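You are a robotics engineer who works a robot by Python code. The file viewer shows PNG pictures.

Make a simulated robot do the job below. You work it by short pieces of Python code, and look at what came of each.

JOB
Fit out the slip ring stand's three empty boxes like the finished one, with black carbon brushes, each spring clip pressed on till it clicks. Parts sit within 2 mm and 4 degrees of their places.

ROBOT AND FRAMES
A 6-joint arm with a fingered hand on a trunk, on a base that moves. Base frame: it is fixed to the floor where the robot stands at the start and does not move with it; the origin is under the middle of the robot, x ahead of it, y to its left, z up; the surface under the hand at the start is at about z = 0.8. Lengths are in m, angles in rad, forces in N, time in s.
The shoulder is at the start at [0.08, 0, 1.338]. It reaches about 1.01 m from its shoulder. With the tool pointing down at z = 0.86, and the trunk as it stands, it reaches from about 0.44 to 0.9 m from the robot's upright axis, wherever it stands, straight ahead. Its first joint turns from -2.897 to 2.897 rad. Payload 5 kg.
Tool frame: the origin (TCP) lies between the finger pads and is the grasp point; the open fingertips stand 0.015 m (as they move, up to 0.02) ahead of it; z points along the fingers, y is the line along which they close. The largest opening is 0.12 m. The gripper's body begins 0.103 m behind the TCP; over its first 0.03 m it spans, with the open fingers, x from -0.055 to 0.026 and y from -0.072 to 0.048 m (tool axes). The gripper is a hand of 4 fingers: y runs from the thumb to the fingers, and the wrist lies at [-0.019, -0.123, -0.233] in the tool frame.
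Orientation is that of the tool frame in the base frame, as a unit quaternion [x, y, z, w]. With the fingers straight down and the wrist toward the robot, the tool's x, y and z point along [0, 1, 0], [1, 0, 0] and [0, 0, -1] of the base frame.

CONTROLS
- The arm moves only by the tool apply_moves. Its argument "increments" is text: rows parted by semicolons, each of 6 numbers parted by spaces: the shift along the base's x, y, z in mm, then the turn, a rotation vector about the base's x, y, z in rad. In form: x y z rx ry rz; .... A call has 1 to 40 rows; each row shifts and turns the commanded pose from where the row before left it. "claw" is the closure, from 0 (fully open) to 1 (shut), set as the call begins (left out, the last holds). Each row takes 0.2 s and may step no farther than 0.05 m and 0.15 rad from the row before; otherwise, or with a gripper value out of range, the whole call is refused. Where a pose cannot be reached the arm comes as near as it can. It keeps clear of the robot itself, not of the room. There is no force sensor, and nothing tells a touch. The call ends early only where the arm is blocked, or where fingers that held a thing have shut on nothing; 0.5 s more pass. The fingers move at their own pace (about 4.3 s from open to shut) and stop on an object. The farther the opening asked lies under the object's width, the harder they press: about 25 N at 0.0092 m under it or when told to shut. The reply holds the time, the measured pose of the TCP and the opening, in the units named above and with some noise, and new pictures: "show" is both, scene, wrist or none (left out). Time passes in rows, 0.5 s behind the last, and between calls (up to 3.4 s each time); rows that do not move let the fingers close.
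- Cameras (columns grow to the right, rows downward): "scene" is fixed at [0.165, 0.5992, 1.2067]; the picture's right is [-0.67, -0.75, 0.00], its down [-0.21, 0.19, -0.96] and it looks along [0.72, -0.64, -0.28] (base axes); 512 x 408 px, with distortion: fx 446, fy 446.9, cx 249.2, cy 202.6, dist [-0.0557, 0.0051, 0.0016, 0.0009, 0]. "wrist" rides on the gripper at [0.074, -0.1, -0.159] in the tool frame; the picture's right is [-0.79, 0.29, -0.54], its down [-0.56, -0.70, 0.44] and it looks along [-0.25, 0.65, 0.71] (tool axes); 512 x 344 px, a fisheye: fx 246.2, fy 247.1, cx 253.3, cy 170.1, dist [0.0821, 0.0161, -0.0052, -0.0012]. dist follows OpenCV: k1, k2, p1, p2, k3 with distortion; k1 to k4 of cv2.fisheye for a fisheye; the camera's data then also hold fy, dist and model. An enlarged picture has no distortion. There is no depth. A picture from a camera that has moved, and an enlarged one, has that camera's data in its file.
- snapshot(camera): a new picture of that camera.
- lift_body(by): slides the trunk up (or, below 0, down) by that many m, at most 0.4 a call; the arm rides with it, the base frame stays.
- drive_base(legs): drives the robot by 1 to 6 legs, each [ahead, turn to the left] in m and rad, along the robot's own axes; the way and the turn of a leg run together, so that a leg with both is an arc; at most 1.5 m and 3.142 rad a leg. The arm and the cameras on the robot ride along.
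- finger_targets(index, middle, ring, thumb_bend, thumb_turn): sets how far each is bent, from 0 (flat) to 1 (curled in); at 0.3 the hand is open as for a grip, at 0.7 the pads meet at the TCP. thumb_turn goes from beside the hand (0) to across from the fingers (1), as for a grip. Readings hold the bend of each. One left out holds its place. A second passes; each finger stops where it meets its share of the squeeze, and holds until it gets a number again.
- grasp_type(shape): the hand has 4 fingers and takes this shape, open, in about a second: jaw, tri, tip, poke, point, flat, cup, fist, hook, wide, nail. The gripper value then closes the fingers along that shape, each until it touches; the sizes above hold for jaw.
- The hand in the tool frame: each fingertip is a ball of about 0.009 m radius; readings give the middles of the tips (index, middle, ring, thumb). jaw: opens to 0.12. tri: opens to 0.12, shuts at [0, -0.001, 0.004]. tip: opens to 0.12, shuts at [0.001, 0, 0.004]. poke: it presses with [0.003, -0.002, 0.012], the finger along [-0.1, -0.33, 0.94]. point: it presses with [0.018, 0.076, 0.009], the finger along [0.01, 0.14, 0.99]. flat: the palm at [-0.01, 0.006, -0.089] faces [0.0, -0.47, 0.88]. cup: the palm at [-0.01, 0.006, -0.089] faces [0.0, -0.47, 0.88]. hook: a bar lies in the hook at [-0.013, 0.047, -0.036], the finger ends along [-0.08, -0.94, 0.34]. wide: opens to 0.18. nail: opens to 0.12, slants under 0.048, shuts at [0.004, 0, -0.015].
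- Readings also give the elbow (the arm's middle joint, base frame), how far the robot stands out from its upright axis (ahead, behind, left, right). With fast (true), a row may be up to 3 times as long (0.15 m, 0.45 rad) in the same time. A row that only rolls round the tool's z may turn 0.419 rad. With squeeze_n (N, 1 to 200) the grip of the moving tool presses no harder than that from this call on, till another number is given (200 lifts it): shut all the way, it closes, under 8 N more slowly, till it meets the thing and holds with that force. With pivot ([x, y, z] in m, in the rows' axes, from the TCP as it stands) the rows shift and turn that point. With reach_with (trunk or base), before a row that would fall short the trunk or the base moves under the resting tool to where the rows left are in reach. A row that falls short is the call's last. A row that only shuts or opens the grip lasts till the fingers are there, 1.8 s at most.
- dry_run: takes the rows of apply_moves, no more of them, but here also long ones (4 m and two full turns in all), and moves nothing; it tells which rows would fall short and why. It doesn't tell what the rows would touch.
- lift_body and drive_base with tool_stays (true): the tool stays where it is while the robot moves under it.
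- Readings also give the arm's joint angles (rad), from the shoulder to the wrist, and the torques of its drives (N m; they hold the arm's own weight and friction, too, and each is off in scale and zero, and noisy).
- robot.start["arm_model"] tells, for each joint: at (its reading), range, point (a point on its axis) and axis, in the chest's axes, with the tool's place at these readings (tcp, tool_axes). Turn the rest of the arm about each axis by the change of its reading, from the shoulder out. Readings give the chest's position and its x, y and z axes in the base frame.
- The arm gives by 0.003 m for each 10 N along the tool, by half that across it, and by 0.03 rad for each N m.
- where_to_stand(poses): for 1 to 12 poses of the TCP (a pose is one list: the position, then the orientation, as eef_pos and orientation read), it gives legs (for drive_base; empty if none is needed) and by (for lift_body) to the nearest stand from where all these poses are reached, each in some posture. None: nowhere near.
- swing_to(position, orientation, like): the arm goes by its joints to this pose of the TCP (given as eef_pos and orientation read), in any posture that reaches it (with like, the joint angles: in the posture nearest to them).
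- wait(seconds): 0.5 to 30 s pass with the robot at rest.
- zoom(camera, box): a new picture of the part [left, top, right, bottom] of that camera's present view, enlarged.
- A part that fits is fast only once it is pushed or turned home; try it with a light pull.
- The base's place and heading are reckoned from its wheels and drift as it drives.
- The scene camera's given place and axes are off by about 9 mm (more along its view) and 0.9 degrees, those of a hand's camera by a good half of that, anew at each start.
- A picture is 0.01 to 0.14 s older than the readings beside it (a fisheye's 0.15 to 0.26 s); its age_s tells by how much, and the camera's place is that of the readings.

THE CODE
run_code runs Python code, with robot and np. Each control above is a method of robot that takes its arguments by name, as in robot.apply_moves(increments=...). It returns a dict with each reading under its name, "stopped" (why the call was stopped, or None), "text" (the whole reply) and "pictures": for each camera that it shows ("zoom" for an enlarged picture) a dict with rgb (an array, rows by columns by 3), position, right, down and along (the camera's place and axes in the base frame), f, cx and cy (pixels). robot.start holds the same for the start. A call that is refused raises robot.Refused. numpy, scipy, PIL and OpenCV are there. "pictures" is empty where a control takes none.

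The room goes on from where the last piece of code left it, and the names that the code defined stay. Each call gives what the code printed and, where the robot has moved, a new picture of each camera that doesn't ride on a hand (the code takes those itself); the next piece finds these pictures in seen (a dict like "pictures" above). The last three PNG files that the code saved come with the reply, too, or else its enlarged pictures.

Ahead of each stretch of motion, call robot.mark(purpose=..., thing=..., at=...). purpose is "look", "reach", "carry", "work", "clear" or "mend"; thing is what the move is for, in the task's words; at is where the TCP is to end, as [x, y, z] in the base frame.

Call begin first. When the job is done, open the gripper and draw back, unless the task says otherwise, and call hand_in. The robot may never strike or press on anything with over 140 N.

Request:
begin()

```text
The code runs in /workdir/runs/start0.
t: 0.0
eef_pos: [0.6364, 0.3246, 1.1218]
orientation: [0.707, 0.707, 0.0, 0.0]
width: 0.1196
shape: jaw
bend: [0.3, 0.3, 0.3, 0.3, 0.97]
fingertips: [[0.0088, 0.0681, 0.0045], [-0.0142, 0.0683, 0.005], [-0.0359, 0.0692, 0.0006], [0.0, -0.0686, 0.0026]]
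joint angles: [-0.614, 0.806, 0.0, 1.789, -0.393, -2.011, 0.339]
joint torques: [1.61, 26.4, 0.6, 5.8, -0.32, 1.1, 0.45]
elbow: [0.3434, 0.184, 1.0861]
trunk travel left (down, up): [-0.617, 0.223]
robot x, y, heading: [0.0022, -0.0032, -0.001]
stands out: [0.729, 0.296, 0.416, 0.338]
chest position: [0.0, 0.0003, 1.3377]
chest axes: [[1.0, 0.0, -0.0001], [0.0, 1.0, -0.0001], [0.0001, 0.0001, 1.0]]
at 0 s; pictures: scene
```

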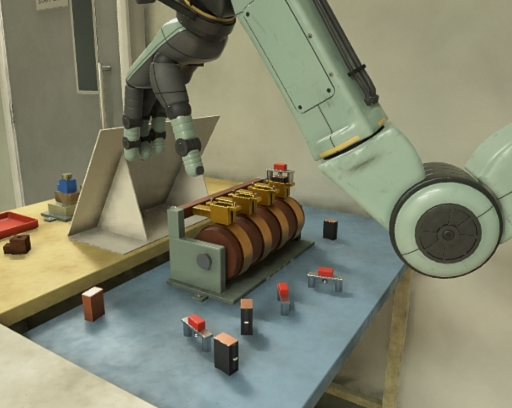

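```python
from PIL import Image
import cv2
print(robot.start.keys())
for k,v in robot.start.items():
    if k not in('pictures',): print(k,v)
p=robot.snapshot(camera='wrist')
print({k:v for k,v in p['pictures']['wrist'].items() if k!='rgb'})
Image.fromarray(p['pictures']['wrist']['rgb']).resize((1024,688),Image.LANCZOS).save('w.png')
z=robot.zoom(camera='scene',box=[150,150,330,310])
print({k:v for k,v in z['pictures']['zoom'].items() if k!='rgb'},z['pictures']['zoom']['rgb'].shape)
Image.fromarray(z['pictures']['zoom']['rgb']).save('z1.png')
z=robot.zoom(camera='scene',box=[170,250,350,390])
Image.fromarray(z['pictures']['zoom']['rgb']).save('z2.png')
```

```text
dict_keys(['stopped', 'text', 't', 'eef_pos', 'orientation', 'width', 'shape', 'bend', 'fingertips', 'joint angles', 'joint torques', 'elbow', 'trunk travel left (down, up)', 'robot x, y, heading', 'stands out', 'chest position', 'chest axes', 'pictures', 'arm_model'])
stopped None
text t: 0.0
eef_pos: [0.6364, 0.3246, 1.1218]
orientation: [0.707, 0.707, 0.0, 0.0]
width: 0.1196
shape: jaw
bend: [0.3, 0.3, 0.3, 0.3, 0.97]
fingertips: [[0.0088, 0.0681, 0.0045], [-0.0142, 0.0683, 0.005], [-0.0359, 0.0692, 0.0006], [0.0, -0.0686, 0.0026]]
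joint angles: [-0.614, 0.806, 0.0, 1.789, -0.393, -2.011, 0.339]
joint torques: [1.61, 26.4, 0.6, 5.8, -0.32, 1.1, 0.45]
elbow: [0.3434, 0.184, 1.0861]
trunk travel left (down, up): [-0.617, 0.223]
robot x, y, heading: [0.0022, -0.0032, -0.001]
stands out: [0.729, 0.296, 0.416, 0.338]
chest position: [0.0, 0.0003, 1.3377]
chest axes: [[1.0, 0.0, -0.0001], [0.0, 1.0, -0.0001], [0.0001, 0.0001, 1.0]]
t 0.0
eef_pos [0.6364, 0.3246, 1.1218]
orientation [0.707, 0.707, 0.0, 0.0]
width 0.1196
shape jaw
bend [0.3, 0.3, 0.3, 0.3, 0.97]
fingertips [[0.0088, 0.0681, 0.0045], [-0.0142, 0.0683, 0.005], [-0.0359, 0.0692, 0.0006], [0.0, -0.0686, 0.0026]]
joint angles [-0.614, 0.806, 0.0, 1.789, -0.393, -2.011, 0.339]
joint torques [1.61, 26.4, 0.6, 5.8, -0.32, 1.1, 0.45]
elbow [0.3434, 0.184, 1.0861]
trunk travel left (down, up) [-0.617, 0.223]
robot x, y, heading [0.0022, -0.0032, -0.001]
stands out [0.729, 0.296, 0.416, 0.338]
chest position [0.0, 0.0003, 1.3377]
chest axes [[1.0, 0.0, -0.0001], [0.0, 1.0, -0.0001], [0.0001, 0.0001, 1.0]]
arm_model {'at': [-0.61348, 0.80547, 0.0, 1.78809, -0.3927, -2.0101, 0.3379], 'range': [[-2.86234, 2.86234], [-1.15192, 2.16421], [0.0, 0.0], [0.03491, 2.56563], [-2.86234, 2.86234], [-2.00713, 2.00713], [-3.00197, 3.00197]], 'point': [[0.0799, -0.0002, 0.1051], [0.0799, -0.0002, 0.0001], [0.1519, 0.0506, -0.0845], [0.3419, 0.1844, -0.254], [0.4152, 0.236, -0.1813], [0.5136, 0.3053, 0.016], [0.5558, 0.3053, -0.0399]], 'axis': [[0.0001, 0.0001, -1.0], [0.5758, -0.8176, 0.0], [0.0, 0.0, 0.0], [0.5758, -0.8176, 0.0], [0.4259, 0.2999, 0.8536], [0.2648, -0.9435, 0.1993], [0.6019, 0.0003, -0.7986]], 'slides': [False, False, False, False, False, False, False], 'tcp': [0.6366, 0.3248, -0.217], 'tool_axes': [[-0.0002, 1.0, 0.0002], [1.0, 0.0002, 0.0001], [0.0001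, 0.0002, -1.0]]}
{'position': array([0.5371, 0.3995, 1.2814]), 'right': array([ 0.2889, -0.7895,  0.5416]), 'down': array([-0.7   , -0.5601, -0.4431]), 'along': array([ 0.6531, -0.2511, -0.7144]), 'f': 246.2, 'cx': 253.3, 'cy': 170.1, 'fy': 247.1, 'dist': array([ 0.0821,  0.0161, -0.0052, -0.0012]), 'model': 'fisheye', 'age_s': 0.194}
{'position': array([0.165 , 0.5992, 1.2067]), 'right': array([-0.6664, -0.7456,  0.    ]), 'down': array([-0.2083,  0.1861, -0.9602]), 'along': array([ 0.7159, -0.6398, -0.2793]), 'f': 1139.0, 'cx': 279.8, 'cy': 134.5, 'age_s': 0.041} (410, 512, 3)
at 0 s; pictures: w.png, z1.png, z2.png
```

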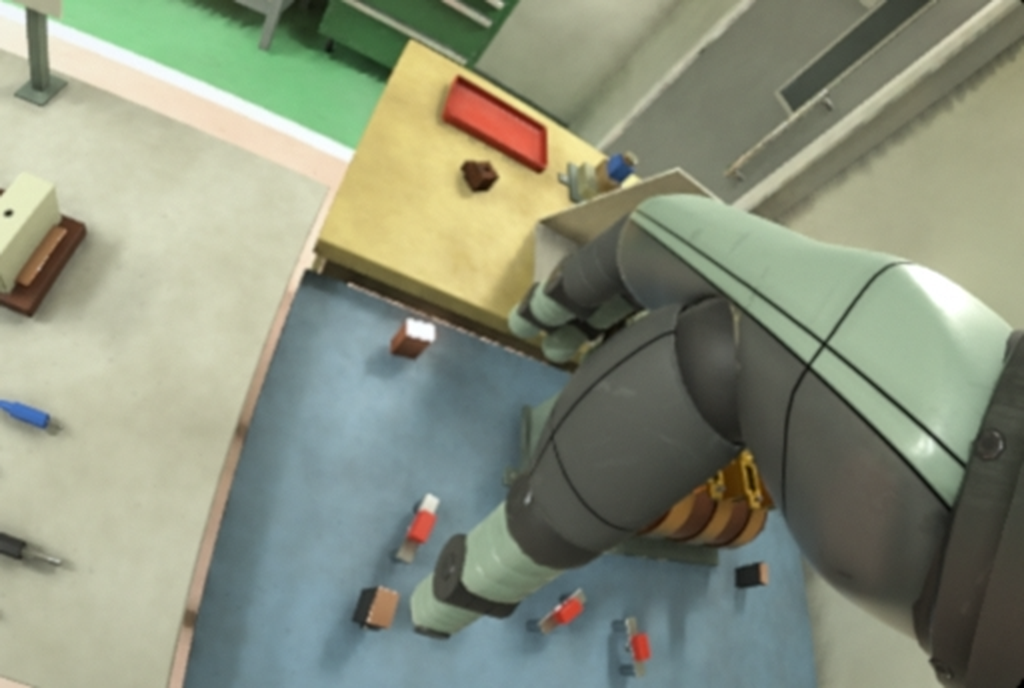

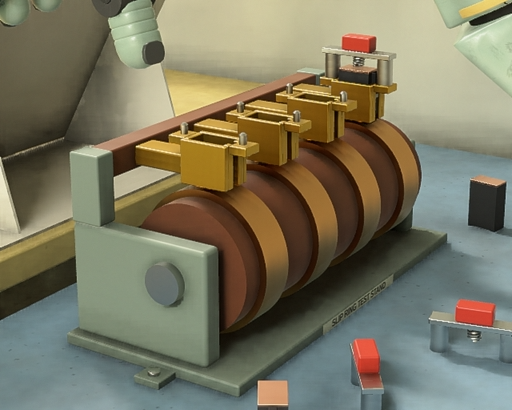

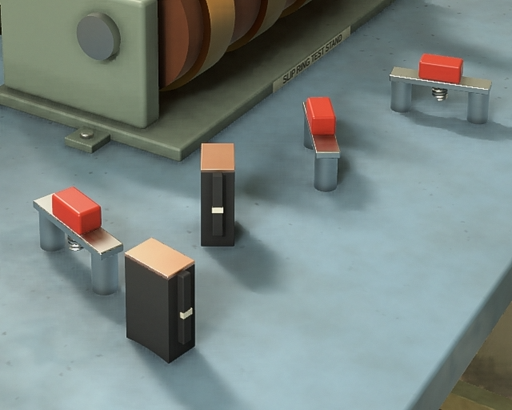

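```python
def Z(box,name,cam='scene',scale=2):
    z=robot.zoom(camera=cam,box=box)['pictures']['zoom']
    im=Image.fromarray(z['rgb']); im=im.resize((im.width*scale,im.height*scale),Image.BICUBIC); im.save(name)
    print(name,{k:v for k,v in z.items() if k in('f','cx','cy')},z['rgb'].shape)
    return z
zA=Z([255,155,305,205],'z1.png')
zB=Z([195,180,265,236],'z2.png')
zC=Z([205,292,265,380],'z3.png')
```

```text
z1.png {'f': 3653.1, 'cx': 3.4, 'cy': 390.0} (410, 512, 3)
z2.png {'f': 3258.6, 'cx': 396.3, 'cy': 165.6} (410, 512, 3)
z3.png {'f': 2051.6, 'cx': 322.2, 'cy': -410.9} (410, 512, 3)
at 0 s; pictures: z1.png, z2.png, z3.png
```

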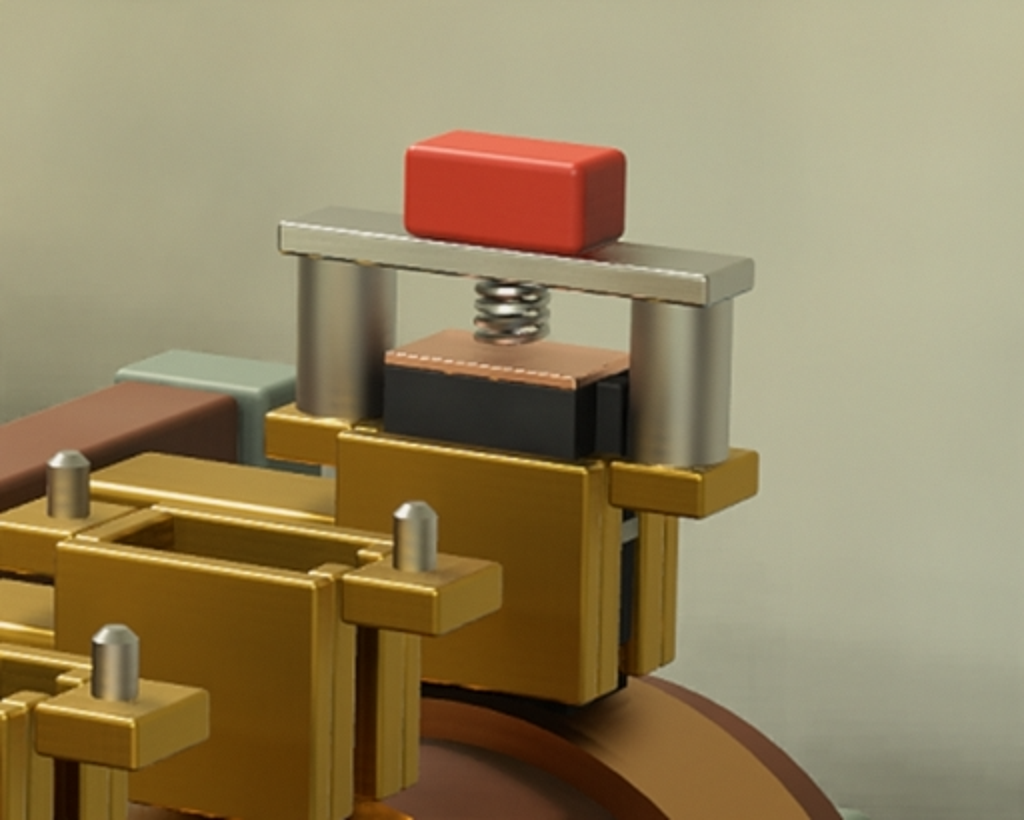

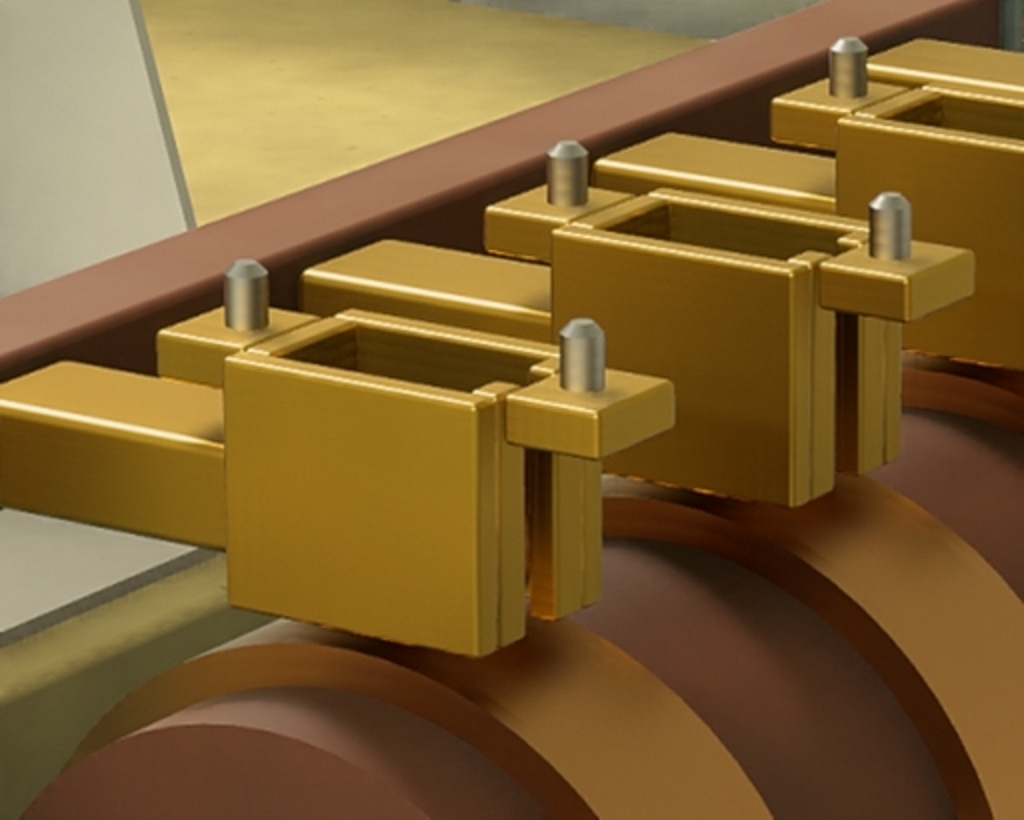

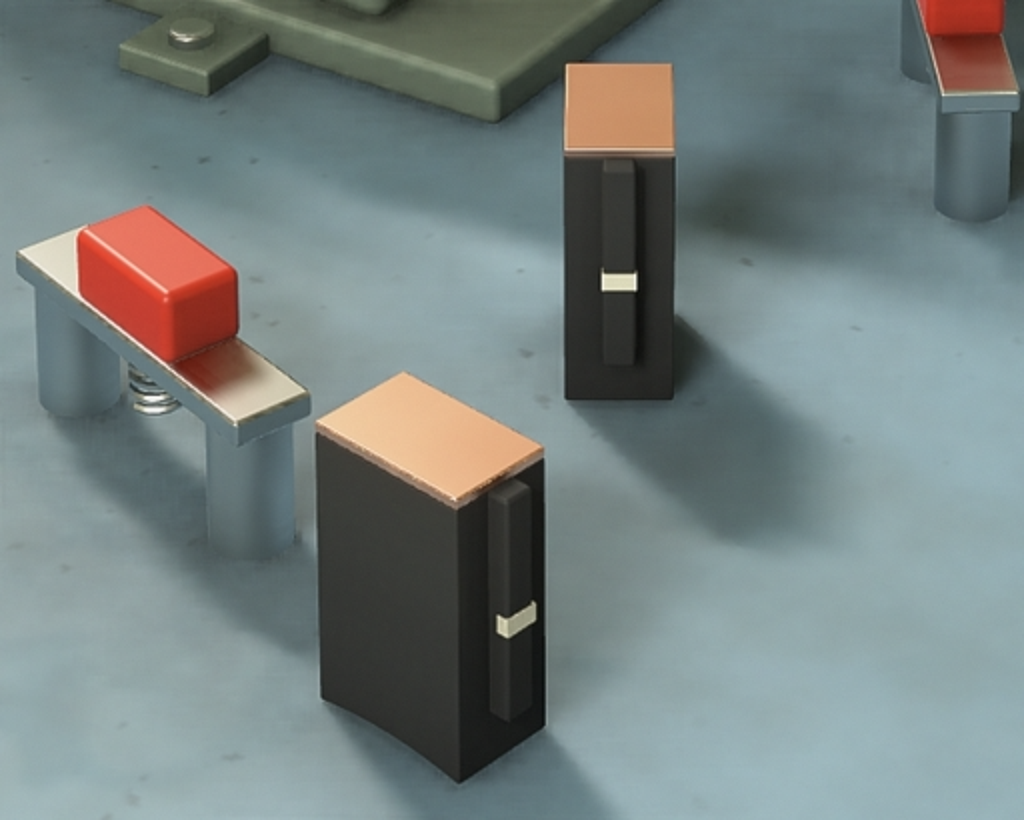

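```python
zD=Z([305,205,355,250],'z1.png')
zE=Z([268,258,352,325],'z2.png')
zF=Z([65,278,125,328],'z3.png')
```

```text
z1.png {'f': 4060.6, 'cx': -480.8, 'cy': -21.8} (410, 512, 3)
z2.png {'f': 2701.3, 'cx': -113.9, 'cy': -334.6} (410, 512, 3)
z3.png {'f': 3574.2, 'cx': 1505.2, 'cy': -606.0} (410, 512, 3)
at 0 s; pictures: z1.png, z2.png, z3.png
```

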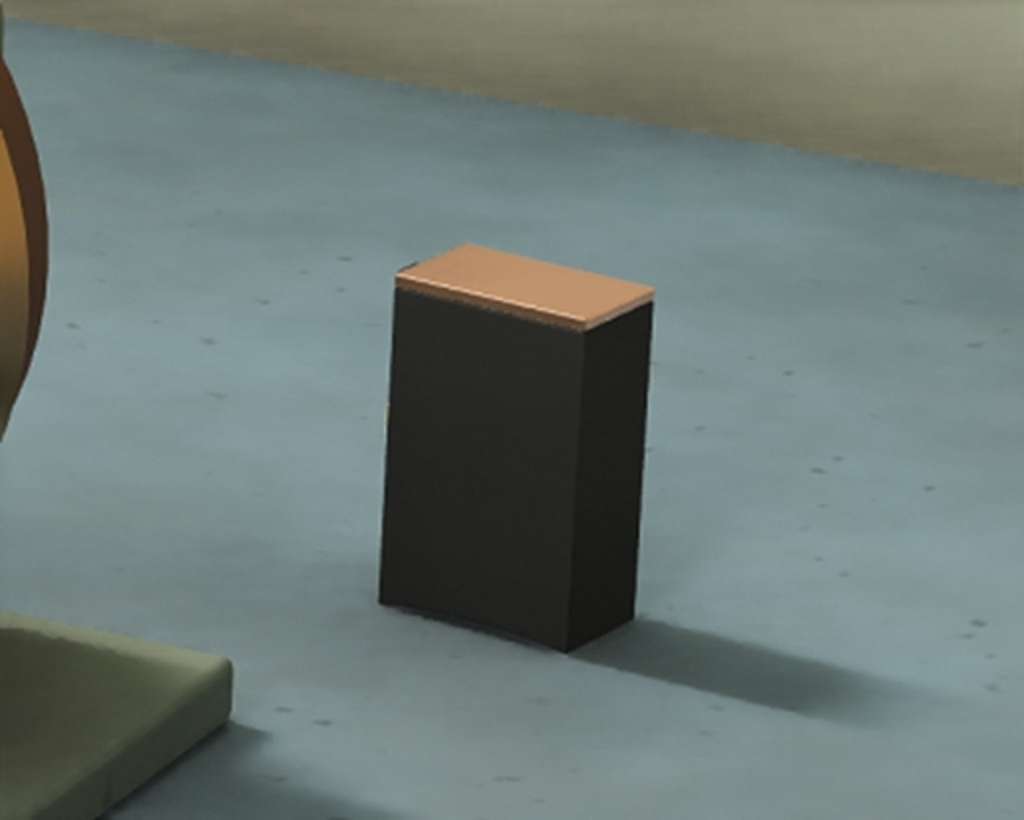

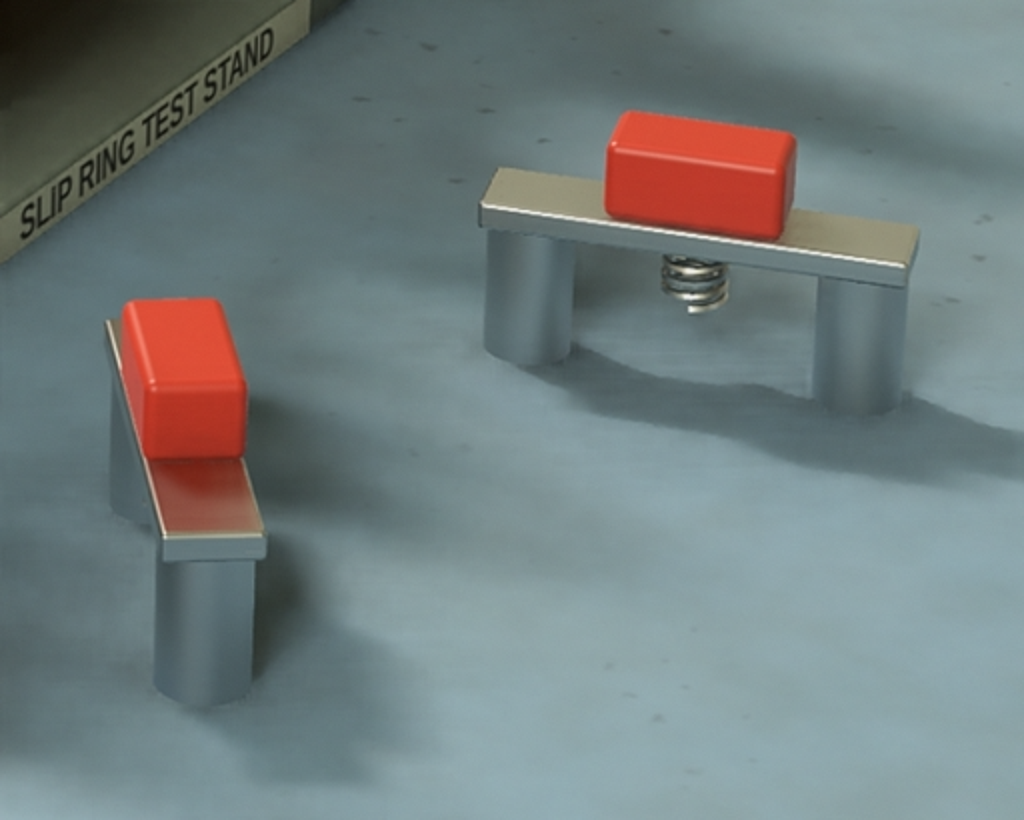

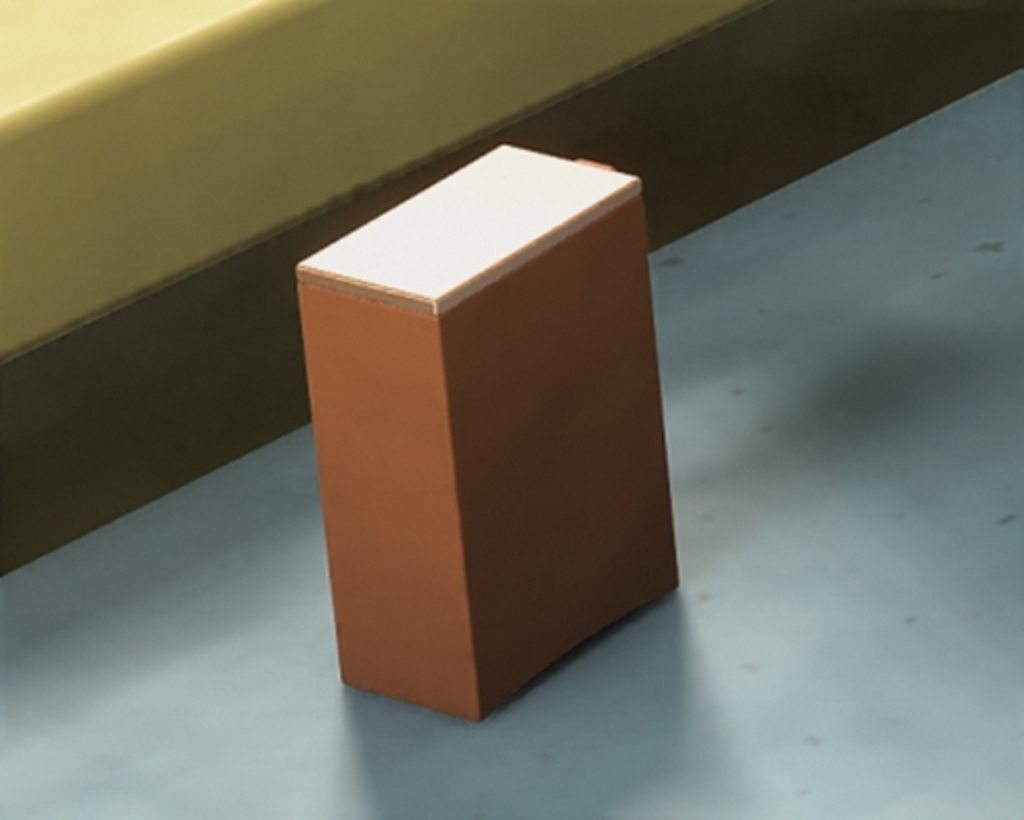

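```python
wA=Z([165,235,245,325],'z1.png','wrist')
wB=Z([255,270,395,344],'z2.png','wrist')
wC=Z([175,140,245,200],'z3.png','wrist')
for w in (wA,wB,wC): print({k:v for k,v in w.items() if k!='rgb'})
```

```text
z1.png {'f': 1130.8, 'cx': 508.2, 'cy': -302.8} (512, 512, 3)
z2.png {'f': 713.2, 'cx': -5.4, 'cy': -210.7} (512, 512, 3)
z3.png {'f': 1742.1, 'cx': 570.4, 'cy': 256.2} (512, 512, 3)
{'position': array([0.5371, 0.3995, 1.2814]), 'right': array([ 0.2889, -0.7895,  0.5416]), 'down': array([-0.7   , -0.5601, -0.4431]), 'along': array([ 0.6531, -0.2511, -0.7144]), 'f': 1130.8, 'cx': 508.2, 'cy': -302.8, 'age_s': 0.194}
{'position': array([0.5371, 0.3995, 1.2814]), 'right': array([ 0.2889, -0.7895,  0.5416]), 'down': array([-0.7   , -0.5601, -0.4431]), 'along': array([ 0.6531, -0.2511, -0.7144]), 'f': 713.2, 'cx': -5.4, 'cy': -210.7, 'age_s': 0.194}
{'position': array([0.5371, 0.3995, 1.2814]), 'right': array([ 0.2889, -0.7895,  0.5416]), 'down': array([-0.7   , -0.5601, -0.4431]), 'along': array([ 0.6531, -0.2511, -0.7144]), 'f': 1742.1, 'cx': 570.4, 'cy': 256.2, 'age_s': 0.194}
at 0 s; pictures: z1.png, z2.png, z3.png
```

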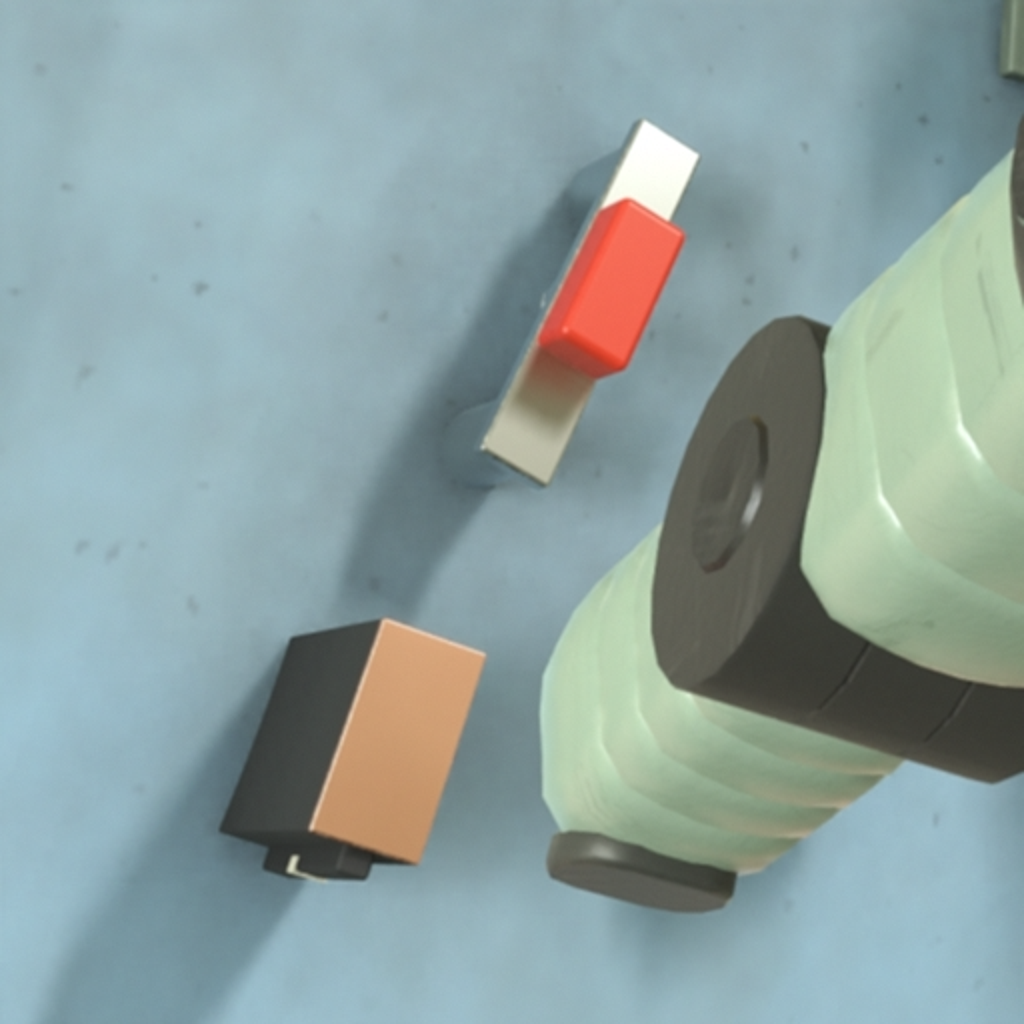

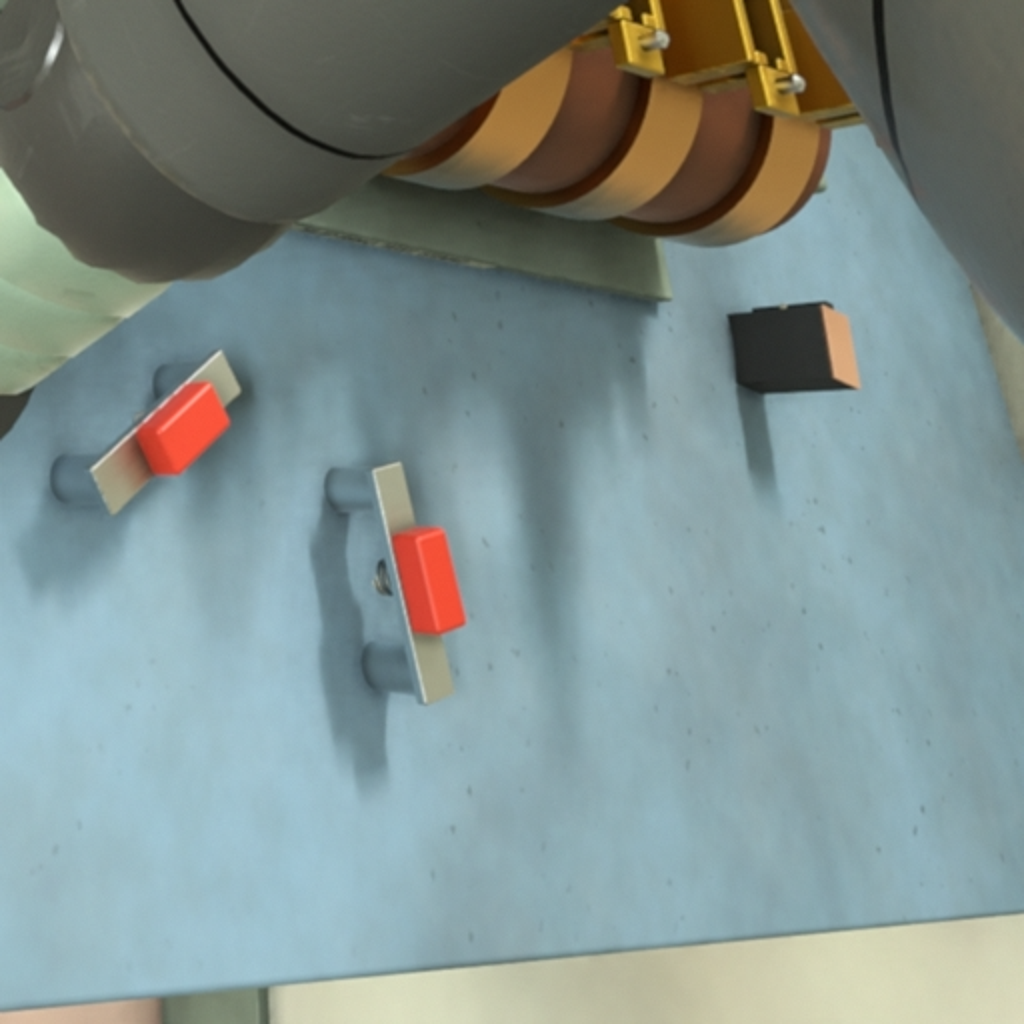

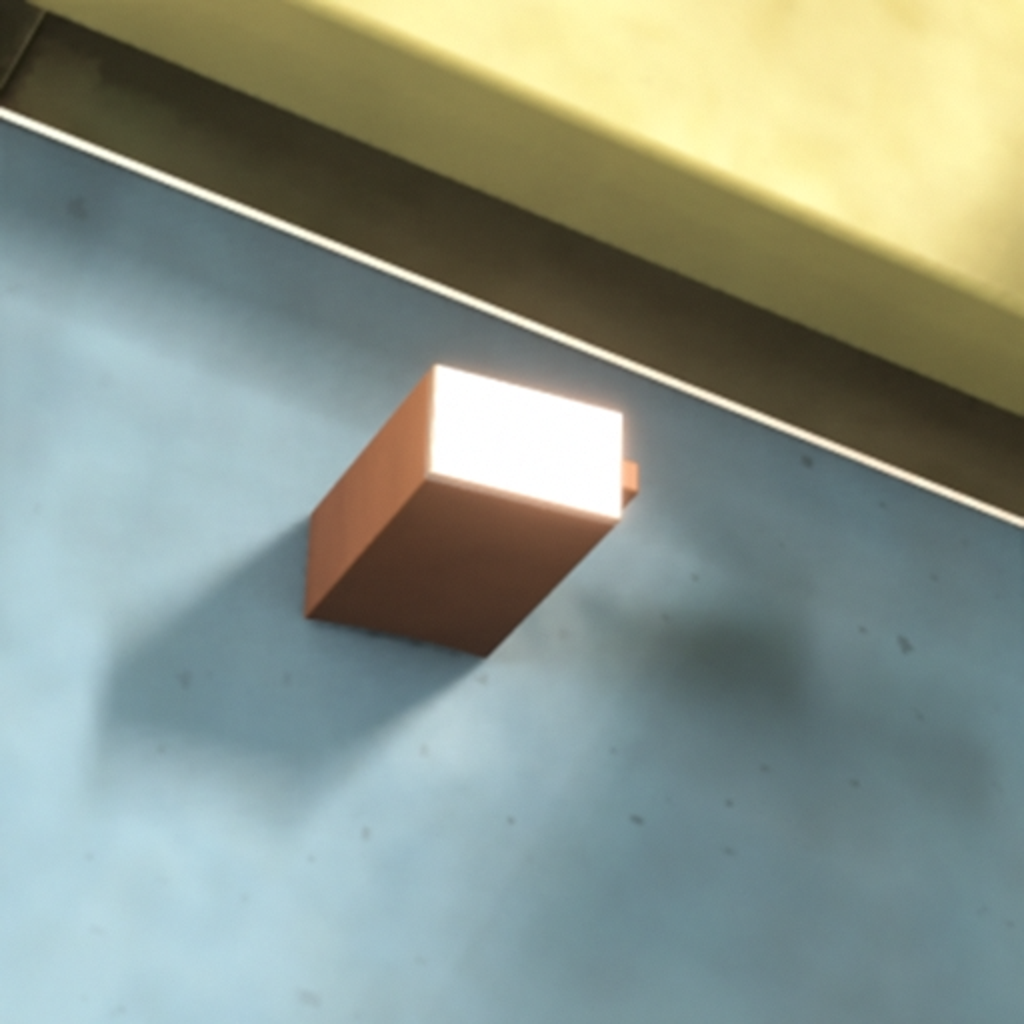

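```python
np.set_printoptions(precision=4,suppress=True,linewidth=160)
from scipy.spatial.transform import Rotation as Rot
from scipy.optimize import least_squares
def ray(z,uv,s=2):
    u,v=uv[0]/s,uv[1]/s
    d=z['right']*(u-z['cx'])/z['f']+z['down']*(v-z['cy'])/z['f']+z['along']
    return np.array(z['position']),d/np.linalg.norm(d)
def tri(*obs):
    A=np.zeros((3,3));b=np.zeros(3);rs=[ray(z,uv) for z,uv in obs]
    for p,d in rs:
        M=np.eye(3)-np.outer(d,d);A+=M;b+=M@p
    x=np.linalg.solve(A,b)
    return x,[round(1000*np.linalg.norm(np.cross(x-p,d)),1) for p,d in rs]
def onz(z,uv,h):
    p,d=ray(z,uv);return p+d*(h-p[2])/d[2]
print('B1')
for a,b in [((317,423),(384,619)),((404,372),(486,654)),((544,449),(417,864)),((456,500),(311,829)),((321,698),(290,639)),((459,783),(220,830))]:
    print(tri((zC,a),(wA,b)))
print('C1')
for a,b in [((17,251),(641,119)),((238,423),(483,446)),((310,392),(547,484))]:
    print(tri((zC,a),(wA,b)))
print('brown')
for a,b in [((297,265),(435,365)),((504,145),(622,412)),((641,179),(620,516)),((437,303),(431,472)),((481,720),(304,617)),((679,587),(487,657))]:
    print(tri((zF,a),(wC,b)))
print('C2')
for a,b in [((163,536),(91,469)),((265,534),(113,514)),((107,321),(220,351))]:
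    print(tri((zE,a),(wB,b)))
print('C3')
for a,b in [((481,204),(373,469)),((499,168),(401,462)),((908,266),(425,703)),((919,227),(453,692))]:
    print(tri((zE,a),(wB,b)))
print('B3')
for a,b in [((396,274),(821,306)),((586,320),(833,377)),((655,289),(860,388)),((567,652),(738,381)),((379,603),(728,315))]:
    print(tri((zD,a),(wB,b)))
print('pins')
print(tri((zB,(890,195)),(wB,(664,40))), tri((zA,(415,504)),(wB,(800,84))))
```

```text
B1
(array([0.6132, 0.2672, 0.8445]), [np.float64(0.5), np.float64(0.5)])
(array([0.6156, 0.2476, 0.8442]), [np.float64(0.1), np.float64(0.1)])
(array([0.5836, 0.2453, 0.8451]), [np.float64(0.3), np.float64(0.3)])
(array([0.5816, 0.2647, 0.8458]), [np.float64(0.1), np.float64(0.1)])
(array([0.612 , 0.2683, 0.7961]), [np.float64(0.2), np.float64(0.2)])
(array([0.5808, 0.2654, 0.7969]), [np.float64(0.1), np.float64(0.1)])
C1
(array([0.7223, 0.2523, 0.8198]), [np.float64(1.2), np.float64(1.2)])
(array([0.6506, 0.256 , 0.8214]), [np.float64(0.8), np.float64(0.8)])
(array([0.6501, 0.2411, 0.8211]), [np.float64(0.5), np.float64(0.5)])
brown
(array([0.8747, 0.3593, 0.8425]), [np.float64(4.1), np.float64(4.1)])
(array([0.8895, 0.3301, 0.841 ]), [np.float64(3.9), np.float64(3.9)])
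(array([0.8721, 0.3221, 0.8406]), [np.float64(4.0), np.float64(4.0)])
(array([0.8577, 0.3511, 0.8417]), [np.float64(4.1), np.float64(4.1)])
(array([0.8554, 0.3518, 0.793 ]), [np.float64(3.6), np.float64(3.6)])
(array([0.8701, 0.3226, 0.7911]), [np.float64(3.2), np.float64(3.2)])
C2
(array([0.6531, 0.0834, 0.8191]), [np.float64(2.7), np.float64(2.7)])
(array([0.6441, 0.0709, 0.8187]), [np.float64(3.0), np.float64(3.0)])
(array([0.7099, 0.0373, 0.8171]), [np.float64(2.9), np.float64(2.9)])
C3
(array([ 0.6998, -0.0423,  0.8168]), [np.float64(4.2), np.float64(4.2)])
(array([ 0.7075, -0.0561,  0.8166]), [np.float64(4.5), np.float64(4.5)])
(array([ 0.6364, -0.0749,  0.8188]), [np.float64(5.1), np.float64(5.1)])
(array([ 0.6436, -0.0877,  0.8192]), [np.float64(5.2), np.float64(5.2)])
B3
(array([ 0.8681, -0.3009,  0.836 ]), [np.float64(6.4), np.float64(6.4)])
(array([ 0.8366, -0.3048,  0.8362]), [np.float64(6.6), np.float64(6.6)])
(array([ 0.8401, -0.3258,  0.8357]), [np.float64(7.0), np.float64(7.0)])
(array([ 0.8381, -0.3074,  0.7843]), [np.float64(6.9), np.float64(6.9)])
(array([ 0.8679, -0.3012,  0.7849]), [np.float64(6.8), np.float64(6.8)])
pins
(array([ 0.835 , -0.0221,  0.9633]), [np.float64(3.2), np.float64(3.2)]) (array([ 0.8576, -0.1003,  0.9634]), [np.float64(4.4), np.float64(4.4)])
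at 0 s; pictures: none, as the robot has not moved
```

```python
zH=Z([115,110,215,185],'z1.png')
wH=Z([240,120,320,200],'z2.png','wrist')
zG=Z([228,168,298,224],'z3.png')
def proj(z,P,s=2):
    d=np.atleast_2d(P)-z['position']
    return np.stack([(d@z['right'])/(d@z['along'])*z['f']+z['cx'],(d@z['down'])/(d@z['along'])*z['f']+z['cy']],1)*s
r=robot.start
R0=Rot.from_quat(r['orientation']).as_matrix();p0=np.array(r['eef_pos'])
T=np.array(r['fingertips'])@R0.T+p0
print(proj(zH,T));print(proj(wH,T));print(proj(wA,T))
for i in range(4):
    s=robot.snapshot(camera='wrist');print(s.keys() if i==0 else '', s.get('eef_pos'),s.get('orientation'),s['pictures']['wrist']['position'])
```

```text
z1.png {'f': 2256.3, 'cx': 684.9, 'cy': 485.3} (410, 512, 3)
z2.png {'f': 1535.8, 'cx': 83.6, 'cy': 320.9} (512, 512, 3)
z3.png {'f': 3258.6, 'cx': 155.3, 'cy': 253.2} (410, 512, 3)
[[117.2143 380.5613]
 [277.4995 366.3271]
 [416.6699 316.9492]
 [781.4978 499.5751]]
[[ 314.6316  547.7586]
 [ 531.9251  709.7677]
 [ 768.4785  825.5449]
 [-226.7367 2474.683 ]]
[[1124.9529 -674.8421]
 [1284.9448 -555.5558]
 [1459.1176 -470.3097]
 [ 726.3468  743.9404]]
dict_keys(['stopped', 'text', 'taken', 'pictures']) None None [0.5371 0.3995 1.2814]
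 None None [0.5371 0.3995 1.2814]
 None None [0.5371 0.3995 1.2814]
 None None [0.5371 0.3995 1.2814]
at 0 s; pictures: z1.png, z2.png, z3.png
```

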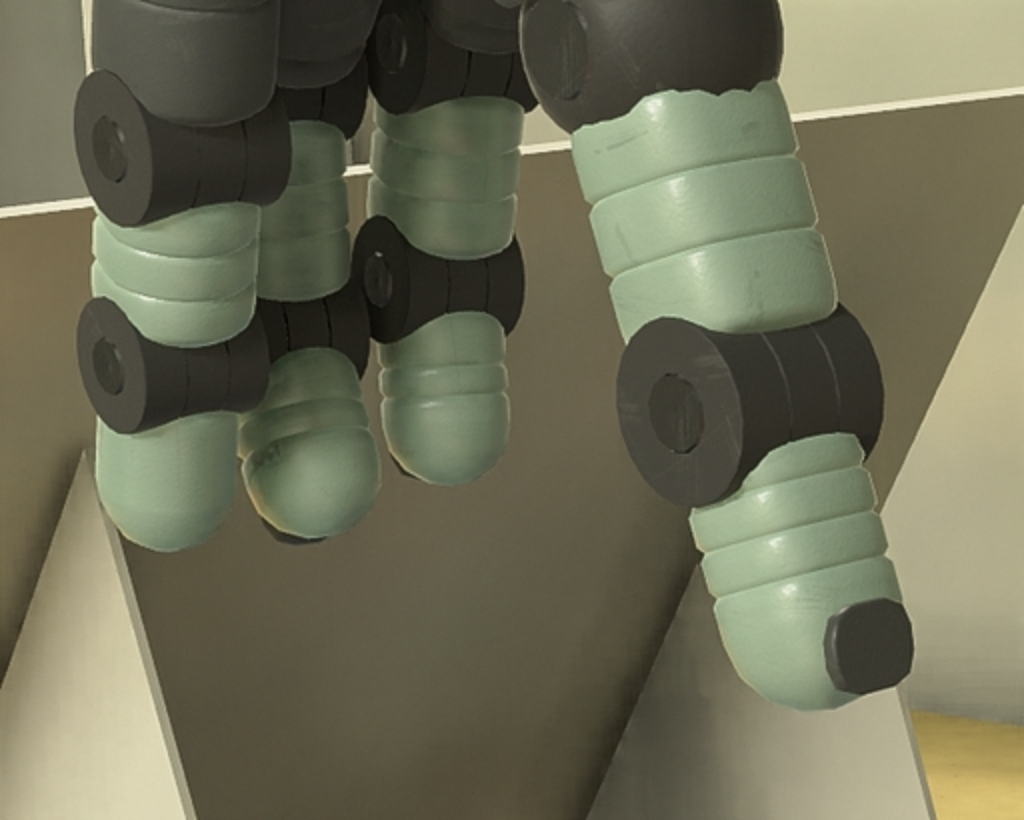

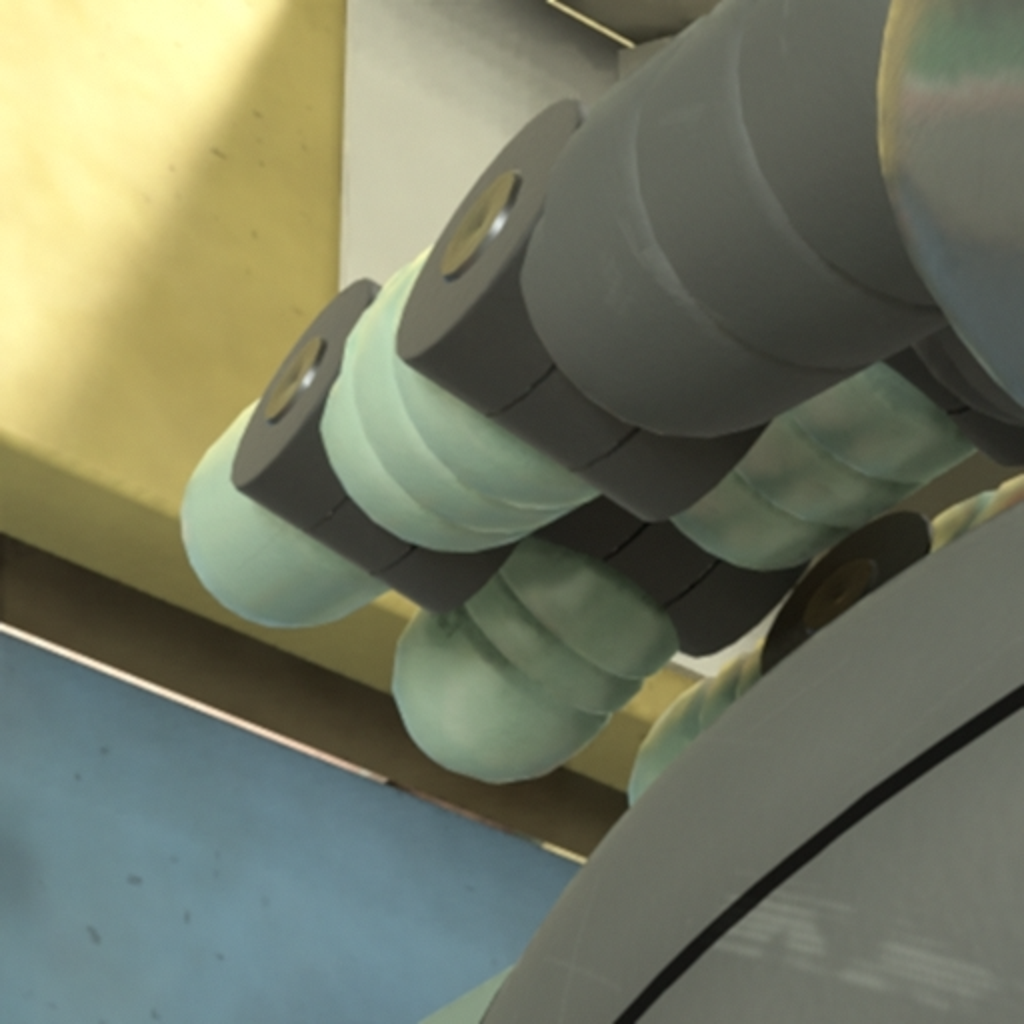

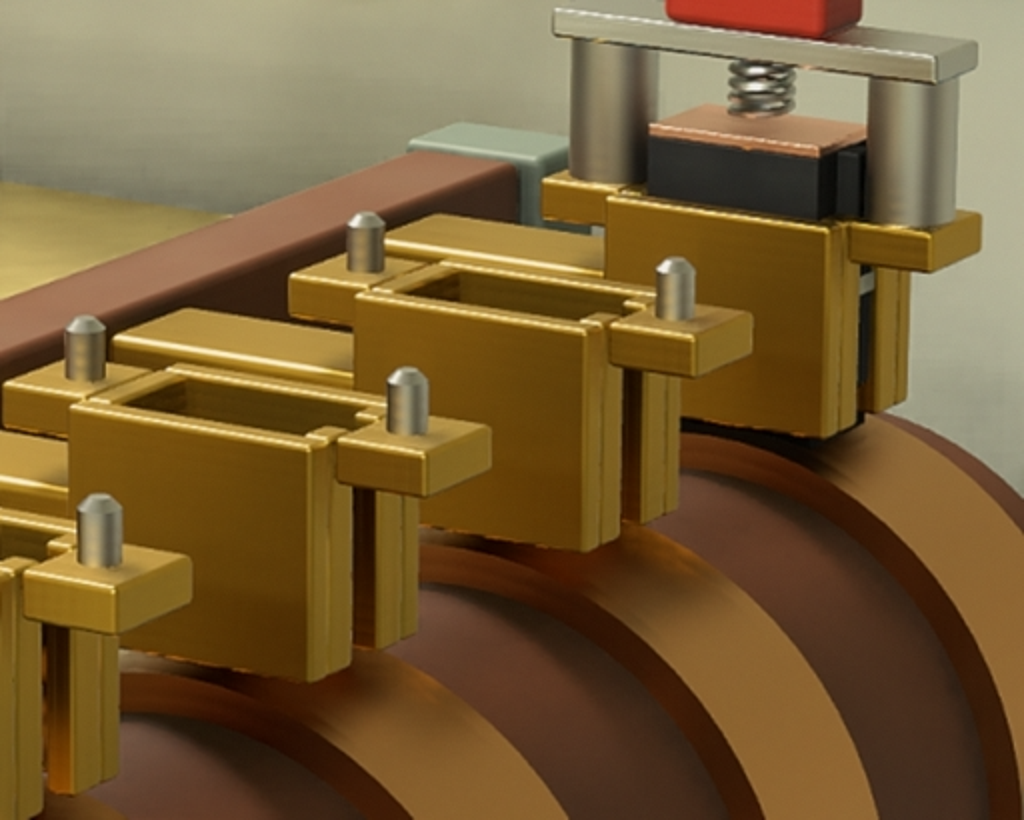

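```python
import copy
P0={ # name:(init, sigma or None)
 'sc_p':([0,0,0],[.007,.007,.012]),'sc_r':([0,0,0],[.012]*3),
 'wr_p':([0,0,0],[.004,.004,.006]),'wr_r':([0,0,0],[.007]*3),
 'tz':([0.79],[.03]),
 'bd':([.032,.020,.050],[.003]*3),'cd':([.073,.015,.026],[.005]*3),
 'B1':([.598,.256,np.radians(185)],None),'B2':([.67,.15,np.radians(138)],None),'B3':([.854,-.313,np.radians(8)],None),'B4':([.873,.34,np.radians(-63)],None),
 'C1':([.686,.247,-0.05],None),'C2':([.677,.054,np.radians(-39)],None),'C3':([.672,-.065,np.radians(27)],None),
 'S':([.84,.06,np.radians(196)],None),
 'sd':([.08,.029,.963,.953,.021,.015,.037],[.02]*7), # pitch, pin half, pin top z, box top z, half L, half W, height
}
OBS=[]  # (view, camkind, fn(P)->xyz, uv, sigma px)
def Rz(a): return Rot.from_rotvec([0,0,a]).as_matrix()
def camfix(z,kind,P):
    R=np.stack([z['right'],z['down'],z['along']],1)
    U,_,Vt=np.linalg.svd(R);R=U@Vt
    k='sc' if kind=='s' else 'wr'
    p=z['position']+R@P[k+'_p'];R2=R@Rot.from_rotvec(P[k+'_r']).as_matrix()
    if kind!='s' and ('v_'+kind) in P:
        e=P['v_'+kind];p=p+e[:3];R2=Rot.from_rotvec(e[3:]).as_matrix()@R2
    return dict(position=p,right=R2[:,0],down=R2[:,1],along=R2[:,2],f=z['f'],cx=z['cx'],cy=z['cy'])
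def bpt(n,sx,sy,top): return lambda P: np.r_[P[n][:2],P['tz']]+Rz(P[n][2])@(P['bd']*[sx/2,sy/2,top])
def cpt(n,sx,sy): return lambda P: np.r_[P[n][:2],P['tz']]+Rz(P[n][2])@(P['cd']*[sx/2,sy/2,1])
def pin(i,sx): return lambda P: np.r_[P['S'][:2],0]+Rz(P['S'][2])@np.array([sx*P['sd'][1],i*P['sd'][0],P['sd'][2]])
def box(i,sx,sy,top): return lambda P: np.r_[P['S'][:2],0]+Rz(P['S'][2])@np.array([sx*P['sd'][4],i*P['sd'][0]+sy*P['sd'][5],P['sd'][3]-(1-top)*P['sd'][6]])
def fixed(x): 
    x=np.array(x);return lambda P:x
def add(z,kind,L,sig=1.5):
    zz={k:v for k,v in z.items() if k!='rgb'}
    if kind!='s' and 'v_'+kind not in P0: P0['v_'+kind]=([0]*6,[.0003]*3+[.001]*3)
    for fn,uv in L: OBS.append((zz,kind,fn,np.array(uv,float),sig))
add(zC,'s',[(bpt('B1',-1,-1,1),(317,423)),(bpt('B1',-1,1,1),(404,372)),(bpt('B1',1,1,1),(544,449)),(bpt('B1',1,-1,1),(456,500)),(bpt('B1',-1,-1,0),(321,698)),(bpt('B1',1,-1,0),(459,783)),(bpt('B1',1,1,0),(546,726)),
 (bpt('B2',-1,-1,1),(566,64)),(bpt('B2',-1,1,1),(672,64)),(bpt('B2',1,1,1),(674,150)),(bpt('B2',1,-1,1),(565,150)),(bpt('B2',1,-1,0),(565,399)),(bpt('B2',1,1,0),(674,399)),
 (cpt('C1',1,1),(17,251)),(cpt('C1',-1,1),(238,423)),(cpt('C1',-1,-1),(310,392))])
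add(wA,'w0',[(bpt('B1',-1,-1,1),(384,619)),(bpt('B1',-1,1,1),(486,654)),(bpt('B1',1,1,1),(417,864)),(bpt('B1',1,-1,1),(311,829)),(bpt('B1',-1,-1,0),(290,639)),(bpt('B1',1,-1,0),(220,830)),
 (cpt('C1',1,1),(641,119)),(cpt('C1',-1,1),(483,446)),(cpt('C1',-1,-1),(547,484)),(cpt('C1',1,-1),(700,155))])
add(zD,'s',[(bpt('B3',1,1,1),(396,274)),(bpt('B3',1,-1,1),(469,243)),(bpt('B3',-1,-1,1),(655,289)),(bpt('B3',-1,1,1),(586,320)),(bpt('B3',1,1,0),(379,603)),(bpt('B3',-1,1,0),(567,652)),(bpt('B3',-1,-1,0),(634,617))],2)
add(zF,'s',[(bpt('B4',-1,1,1),(297,265)),(bpt('B4',1,1,1),(504,145)),(bpt('B4',1,-1,1),(641,179)),(bpt('B4',-1,-1,1),(437,303)),(bpt('B4',-1,-1,0),(481,720)),(bpt('B4',1,-1,0),(679,587)),(bpt('B4',-1,1,0),(342,682))],2)
add(wC,'w0',[(bpt('B4',-1,1,1),(435,365)),(bpt('B4',1,1,1),(622,412)),(bpt('B4',1,-1,1),(620,516)),(bpt('B4',-1,-1,1),(431,472)),(bpt('B4',-1,-1,0),(304,617)),(bpt('B4',1,-1,0),(487,657))],2)
add(zE,'s',[(cpt('C2',-1,1),(163,536)),(cpt('C2',-1,-1),(265,534)),(cpt('C2',1,1),(107,321)),(cpt('C3',1,1),(481,204)),(cpt('C3',1,-1),(499,168)),(cpt('C3',-1,1),(908,266)),(cpt('C3',-1,-1),(919,227))],2)
add(wB,'w0',[(cpt('C2',-1,1),(91,469)),(cpt('C2',-1,-1),(113,514)),(cpt('C2',1,1),(220,351)),(cpt('C2',1,-1),(241,391)),(cpt('C3',1,1),(373,469)),(cpt('C3',1,-1),(401,462)),(cpt('C3',-1,1),(425,703)),(cpt('C3',-1,-1),(453,692)),
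 (bpt('B3',1,1,1),(821,306)),(bpt('B3',-1,1,1),(833,377)),(bpt('B3',-1,-1,1),(860,388)),(bpt('B3',-1,1,0),(738,381)),(bpt('B3',1,1,0),(728,315)),(pin(1,1),(665,40)),(pin(2,1),(801,84))])
add(zB,'s',[(pin(0,-1),(246,263)),(pin(0,1),(582,322)),(pin(1,-1),(567,144)),(pin(1,1),(889,196)),(pin(2,-1),(848,40))],1.5)
add(zG,'s',[(pin(0,1),(100,497)),(pin(1,-1),(85,319)),(pin(1,1),(407,370)),(pin(2,-1),(366,215)),(pin(2,1),(676,260))],1.5)
add(zB,'s',[(box(0,-1,-1,1),(225,357)),(box(0,1,-1,1),(477,402)),(box(0,-1,-1,0),(229,605)),(box(0,1,-1,0),(478,657)),(box(0,1,1,0),(601,603)),(box(0,-1,1,1),(350,310)),
 (box(1,-1,-1,1),(552,231)),(box(1,1,-1,1),(793,269)),(box(1,1,-1,0),(793,507)),(box(1,1,1,0),(901,460)),(box(1,-1,1,1),(662,188))],3)
add(zG,'s',[(box(2,-1,-1,1),(355,292)),(box(2,1,-1,1),(585,327)),(box(2,1,-1,0),(584,552)),(box(2,1,1,0),(679,510)),(box(3,-1,-1,1),(606,195)),(box(3,1,-1,1),(829,227)),(box(3,1,-1,0),(824,438)),(box(3,1,1,0),(907,400))],3)
add(zH,'s',[(fixed(T[0]),(167,483)),(fixed(T[1]),(312,470)),(fixed(T[2]),(446,422)),(fixed(T[3]),(805,620))],10)
add(wH,'w0',[(fixed(T[0]),(288,520)),(fixed(T[1]),(500,676))],12)
add(wA,'w0',[(fixed(T[3]),(700,725))],25)
PP={}
def solve(verbose=True):
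    global PP,COV,IDX
    names=list(P0);IDX={};n=0
    for k in names: IDX[k]=slice(n,n+len(P0[k][0]));n+=len(P0[k][0])
    x0=np.concatenate([np.array(PP.get(k,P0[k][0]),float) for k in names])
    def unpack(x): return {k:x[IDX[k]] for k in names}
    def res(x,raw=False):
        P=unpack(x);r=[];cache={}
        for z,kind,fn,uv,sig in OBS:
            if id(z) not in cache: cache[id(z)]=camfix(z,kind,P)
            r.append((proj(cache[id(z)],fn(P))[0]-uv)/(1 if raw else sig))
        if raw: return np.array(r)
        for k in names:
            if P0[k][1] is not None: r.append((P[k]-P0[k][0])/np.array(P0[k][1]))
        return np.concatenate(r)
    s=least_squares(res,x0,x_scale='jac',loss='soft_l1',f_scale=2.)
    PP=unpack(s.x);COV=np.linalg.inv(s.jac.T@s.jac);sd=np.sqrt(np.diag(COV))
    rr=res(s.x,True)
    if verbose:
        for k in names: print(k,PP[k],'+-',sd[IDX[k]])
        print('cost',s.cost,len(OBS))
        print([(i,OBS[i][1],tuple(OBS[i][3].astype(int).tolist()),rr[i].round(1).tolist()) for i in range(len(OBS)) if np.linalg.norm(rr[i])>4])
solve()
```

```text
sc_p [-0.0019 -0.0087 -0.0195] +- [0.0028 0.0011 0.0057]
sc_r [ 0.0053  0.0026 -0.0037] +- [0.0009 0.0047 0.0016]
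wr_p [0.002  0.0042 0.0008] +- [0.0009 0.0011 0.0021]
wr_r [0.0073 0.0021 0.0031] +- [0.0033 0.0029 0.0038]
tz [0.8013] +- [0.0036]
bd [0.0314 0.0195 0.0508] +- [0.0003 0.0002 0.0005]
cd [0.0707 0.015  0.0282] +- [0.0007 0.0002 0.0004]
B1 [0.5989 0.2561 3.2413] +- [0.0014 0.0013 0.0066]
B2 [0.6581 0.1637 2.4212] +- [0.0016 0.0022 0.0089]
B3 [ 0.8449 -0.3004  0.1268] +- [0.004  0.0073 0.0107]
B4 [ 0.8702  0.3425 -1.1479] +- [0.003  0.0013 0.0071]
C1 [ 0.6854  0.2476 -0.0422] +- [0.0015 0.0014 0.006 ]
C2 [ 0.6741  0.0578 -0.6734] +- [0.002  0.0032 0.0065]
C3 [ 0.6685 -0.0609  0.5105] +- [0.0024 0.0044 0.0089]
S [0.822  0.0809 3.4237] +- [0.0027 0.0032 0.0054]
sd [0.0794 0.0278 0.9829 0.9742 0.0208 0.0147 0.0356] +- [0.0009 0.0003 0.0019 0.0019 0.0002 0.0002 0.0004]
v_w0 [-0.     -0.     -0.      0.     -0.0001  0.    ] +- [0.0003 0.0003 0.0003 0.001  0.001  0.001 ]
cost 28.331532632522823 104
[(97, 's', (167, 483), [-4.9, 1.3]), (98, 's', (312, 470), [4.2, -0.9]), (99, 's', (446, 422), [4.4, -1.9]), (100, 's', (805, 620), [5.6, -3.3]), (101, 'w0', (288, 520), [-5.0, -4.0]), (103, 'w0', (700, 725), [-6.3, -12.9])]
at 0 s; pictures: none, as the robot has not moved
```

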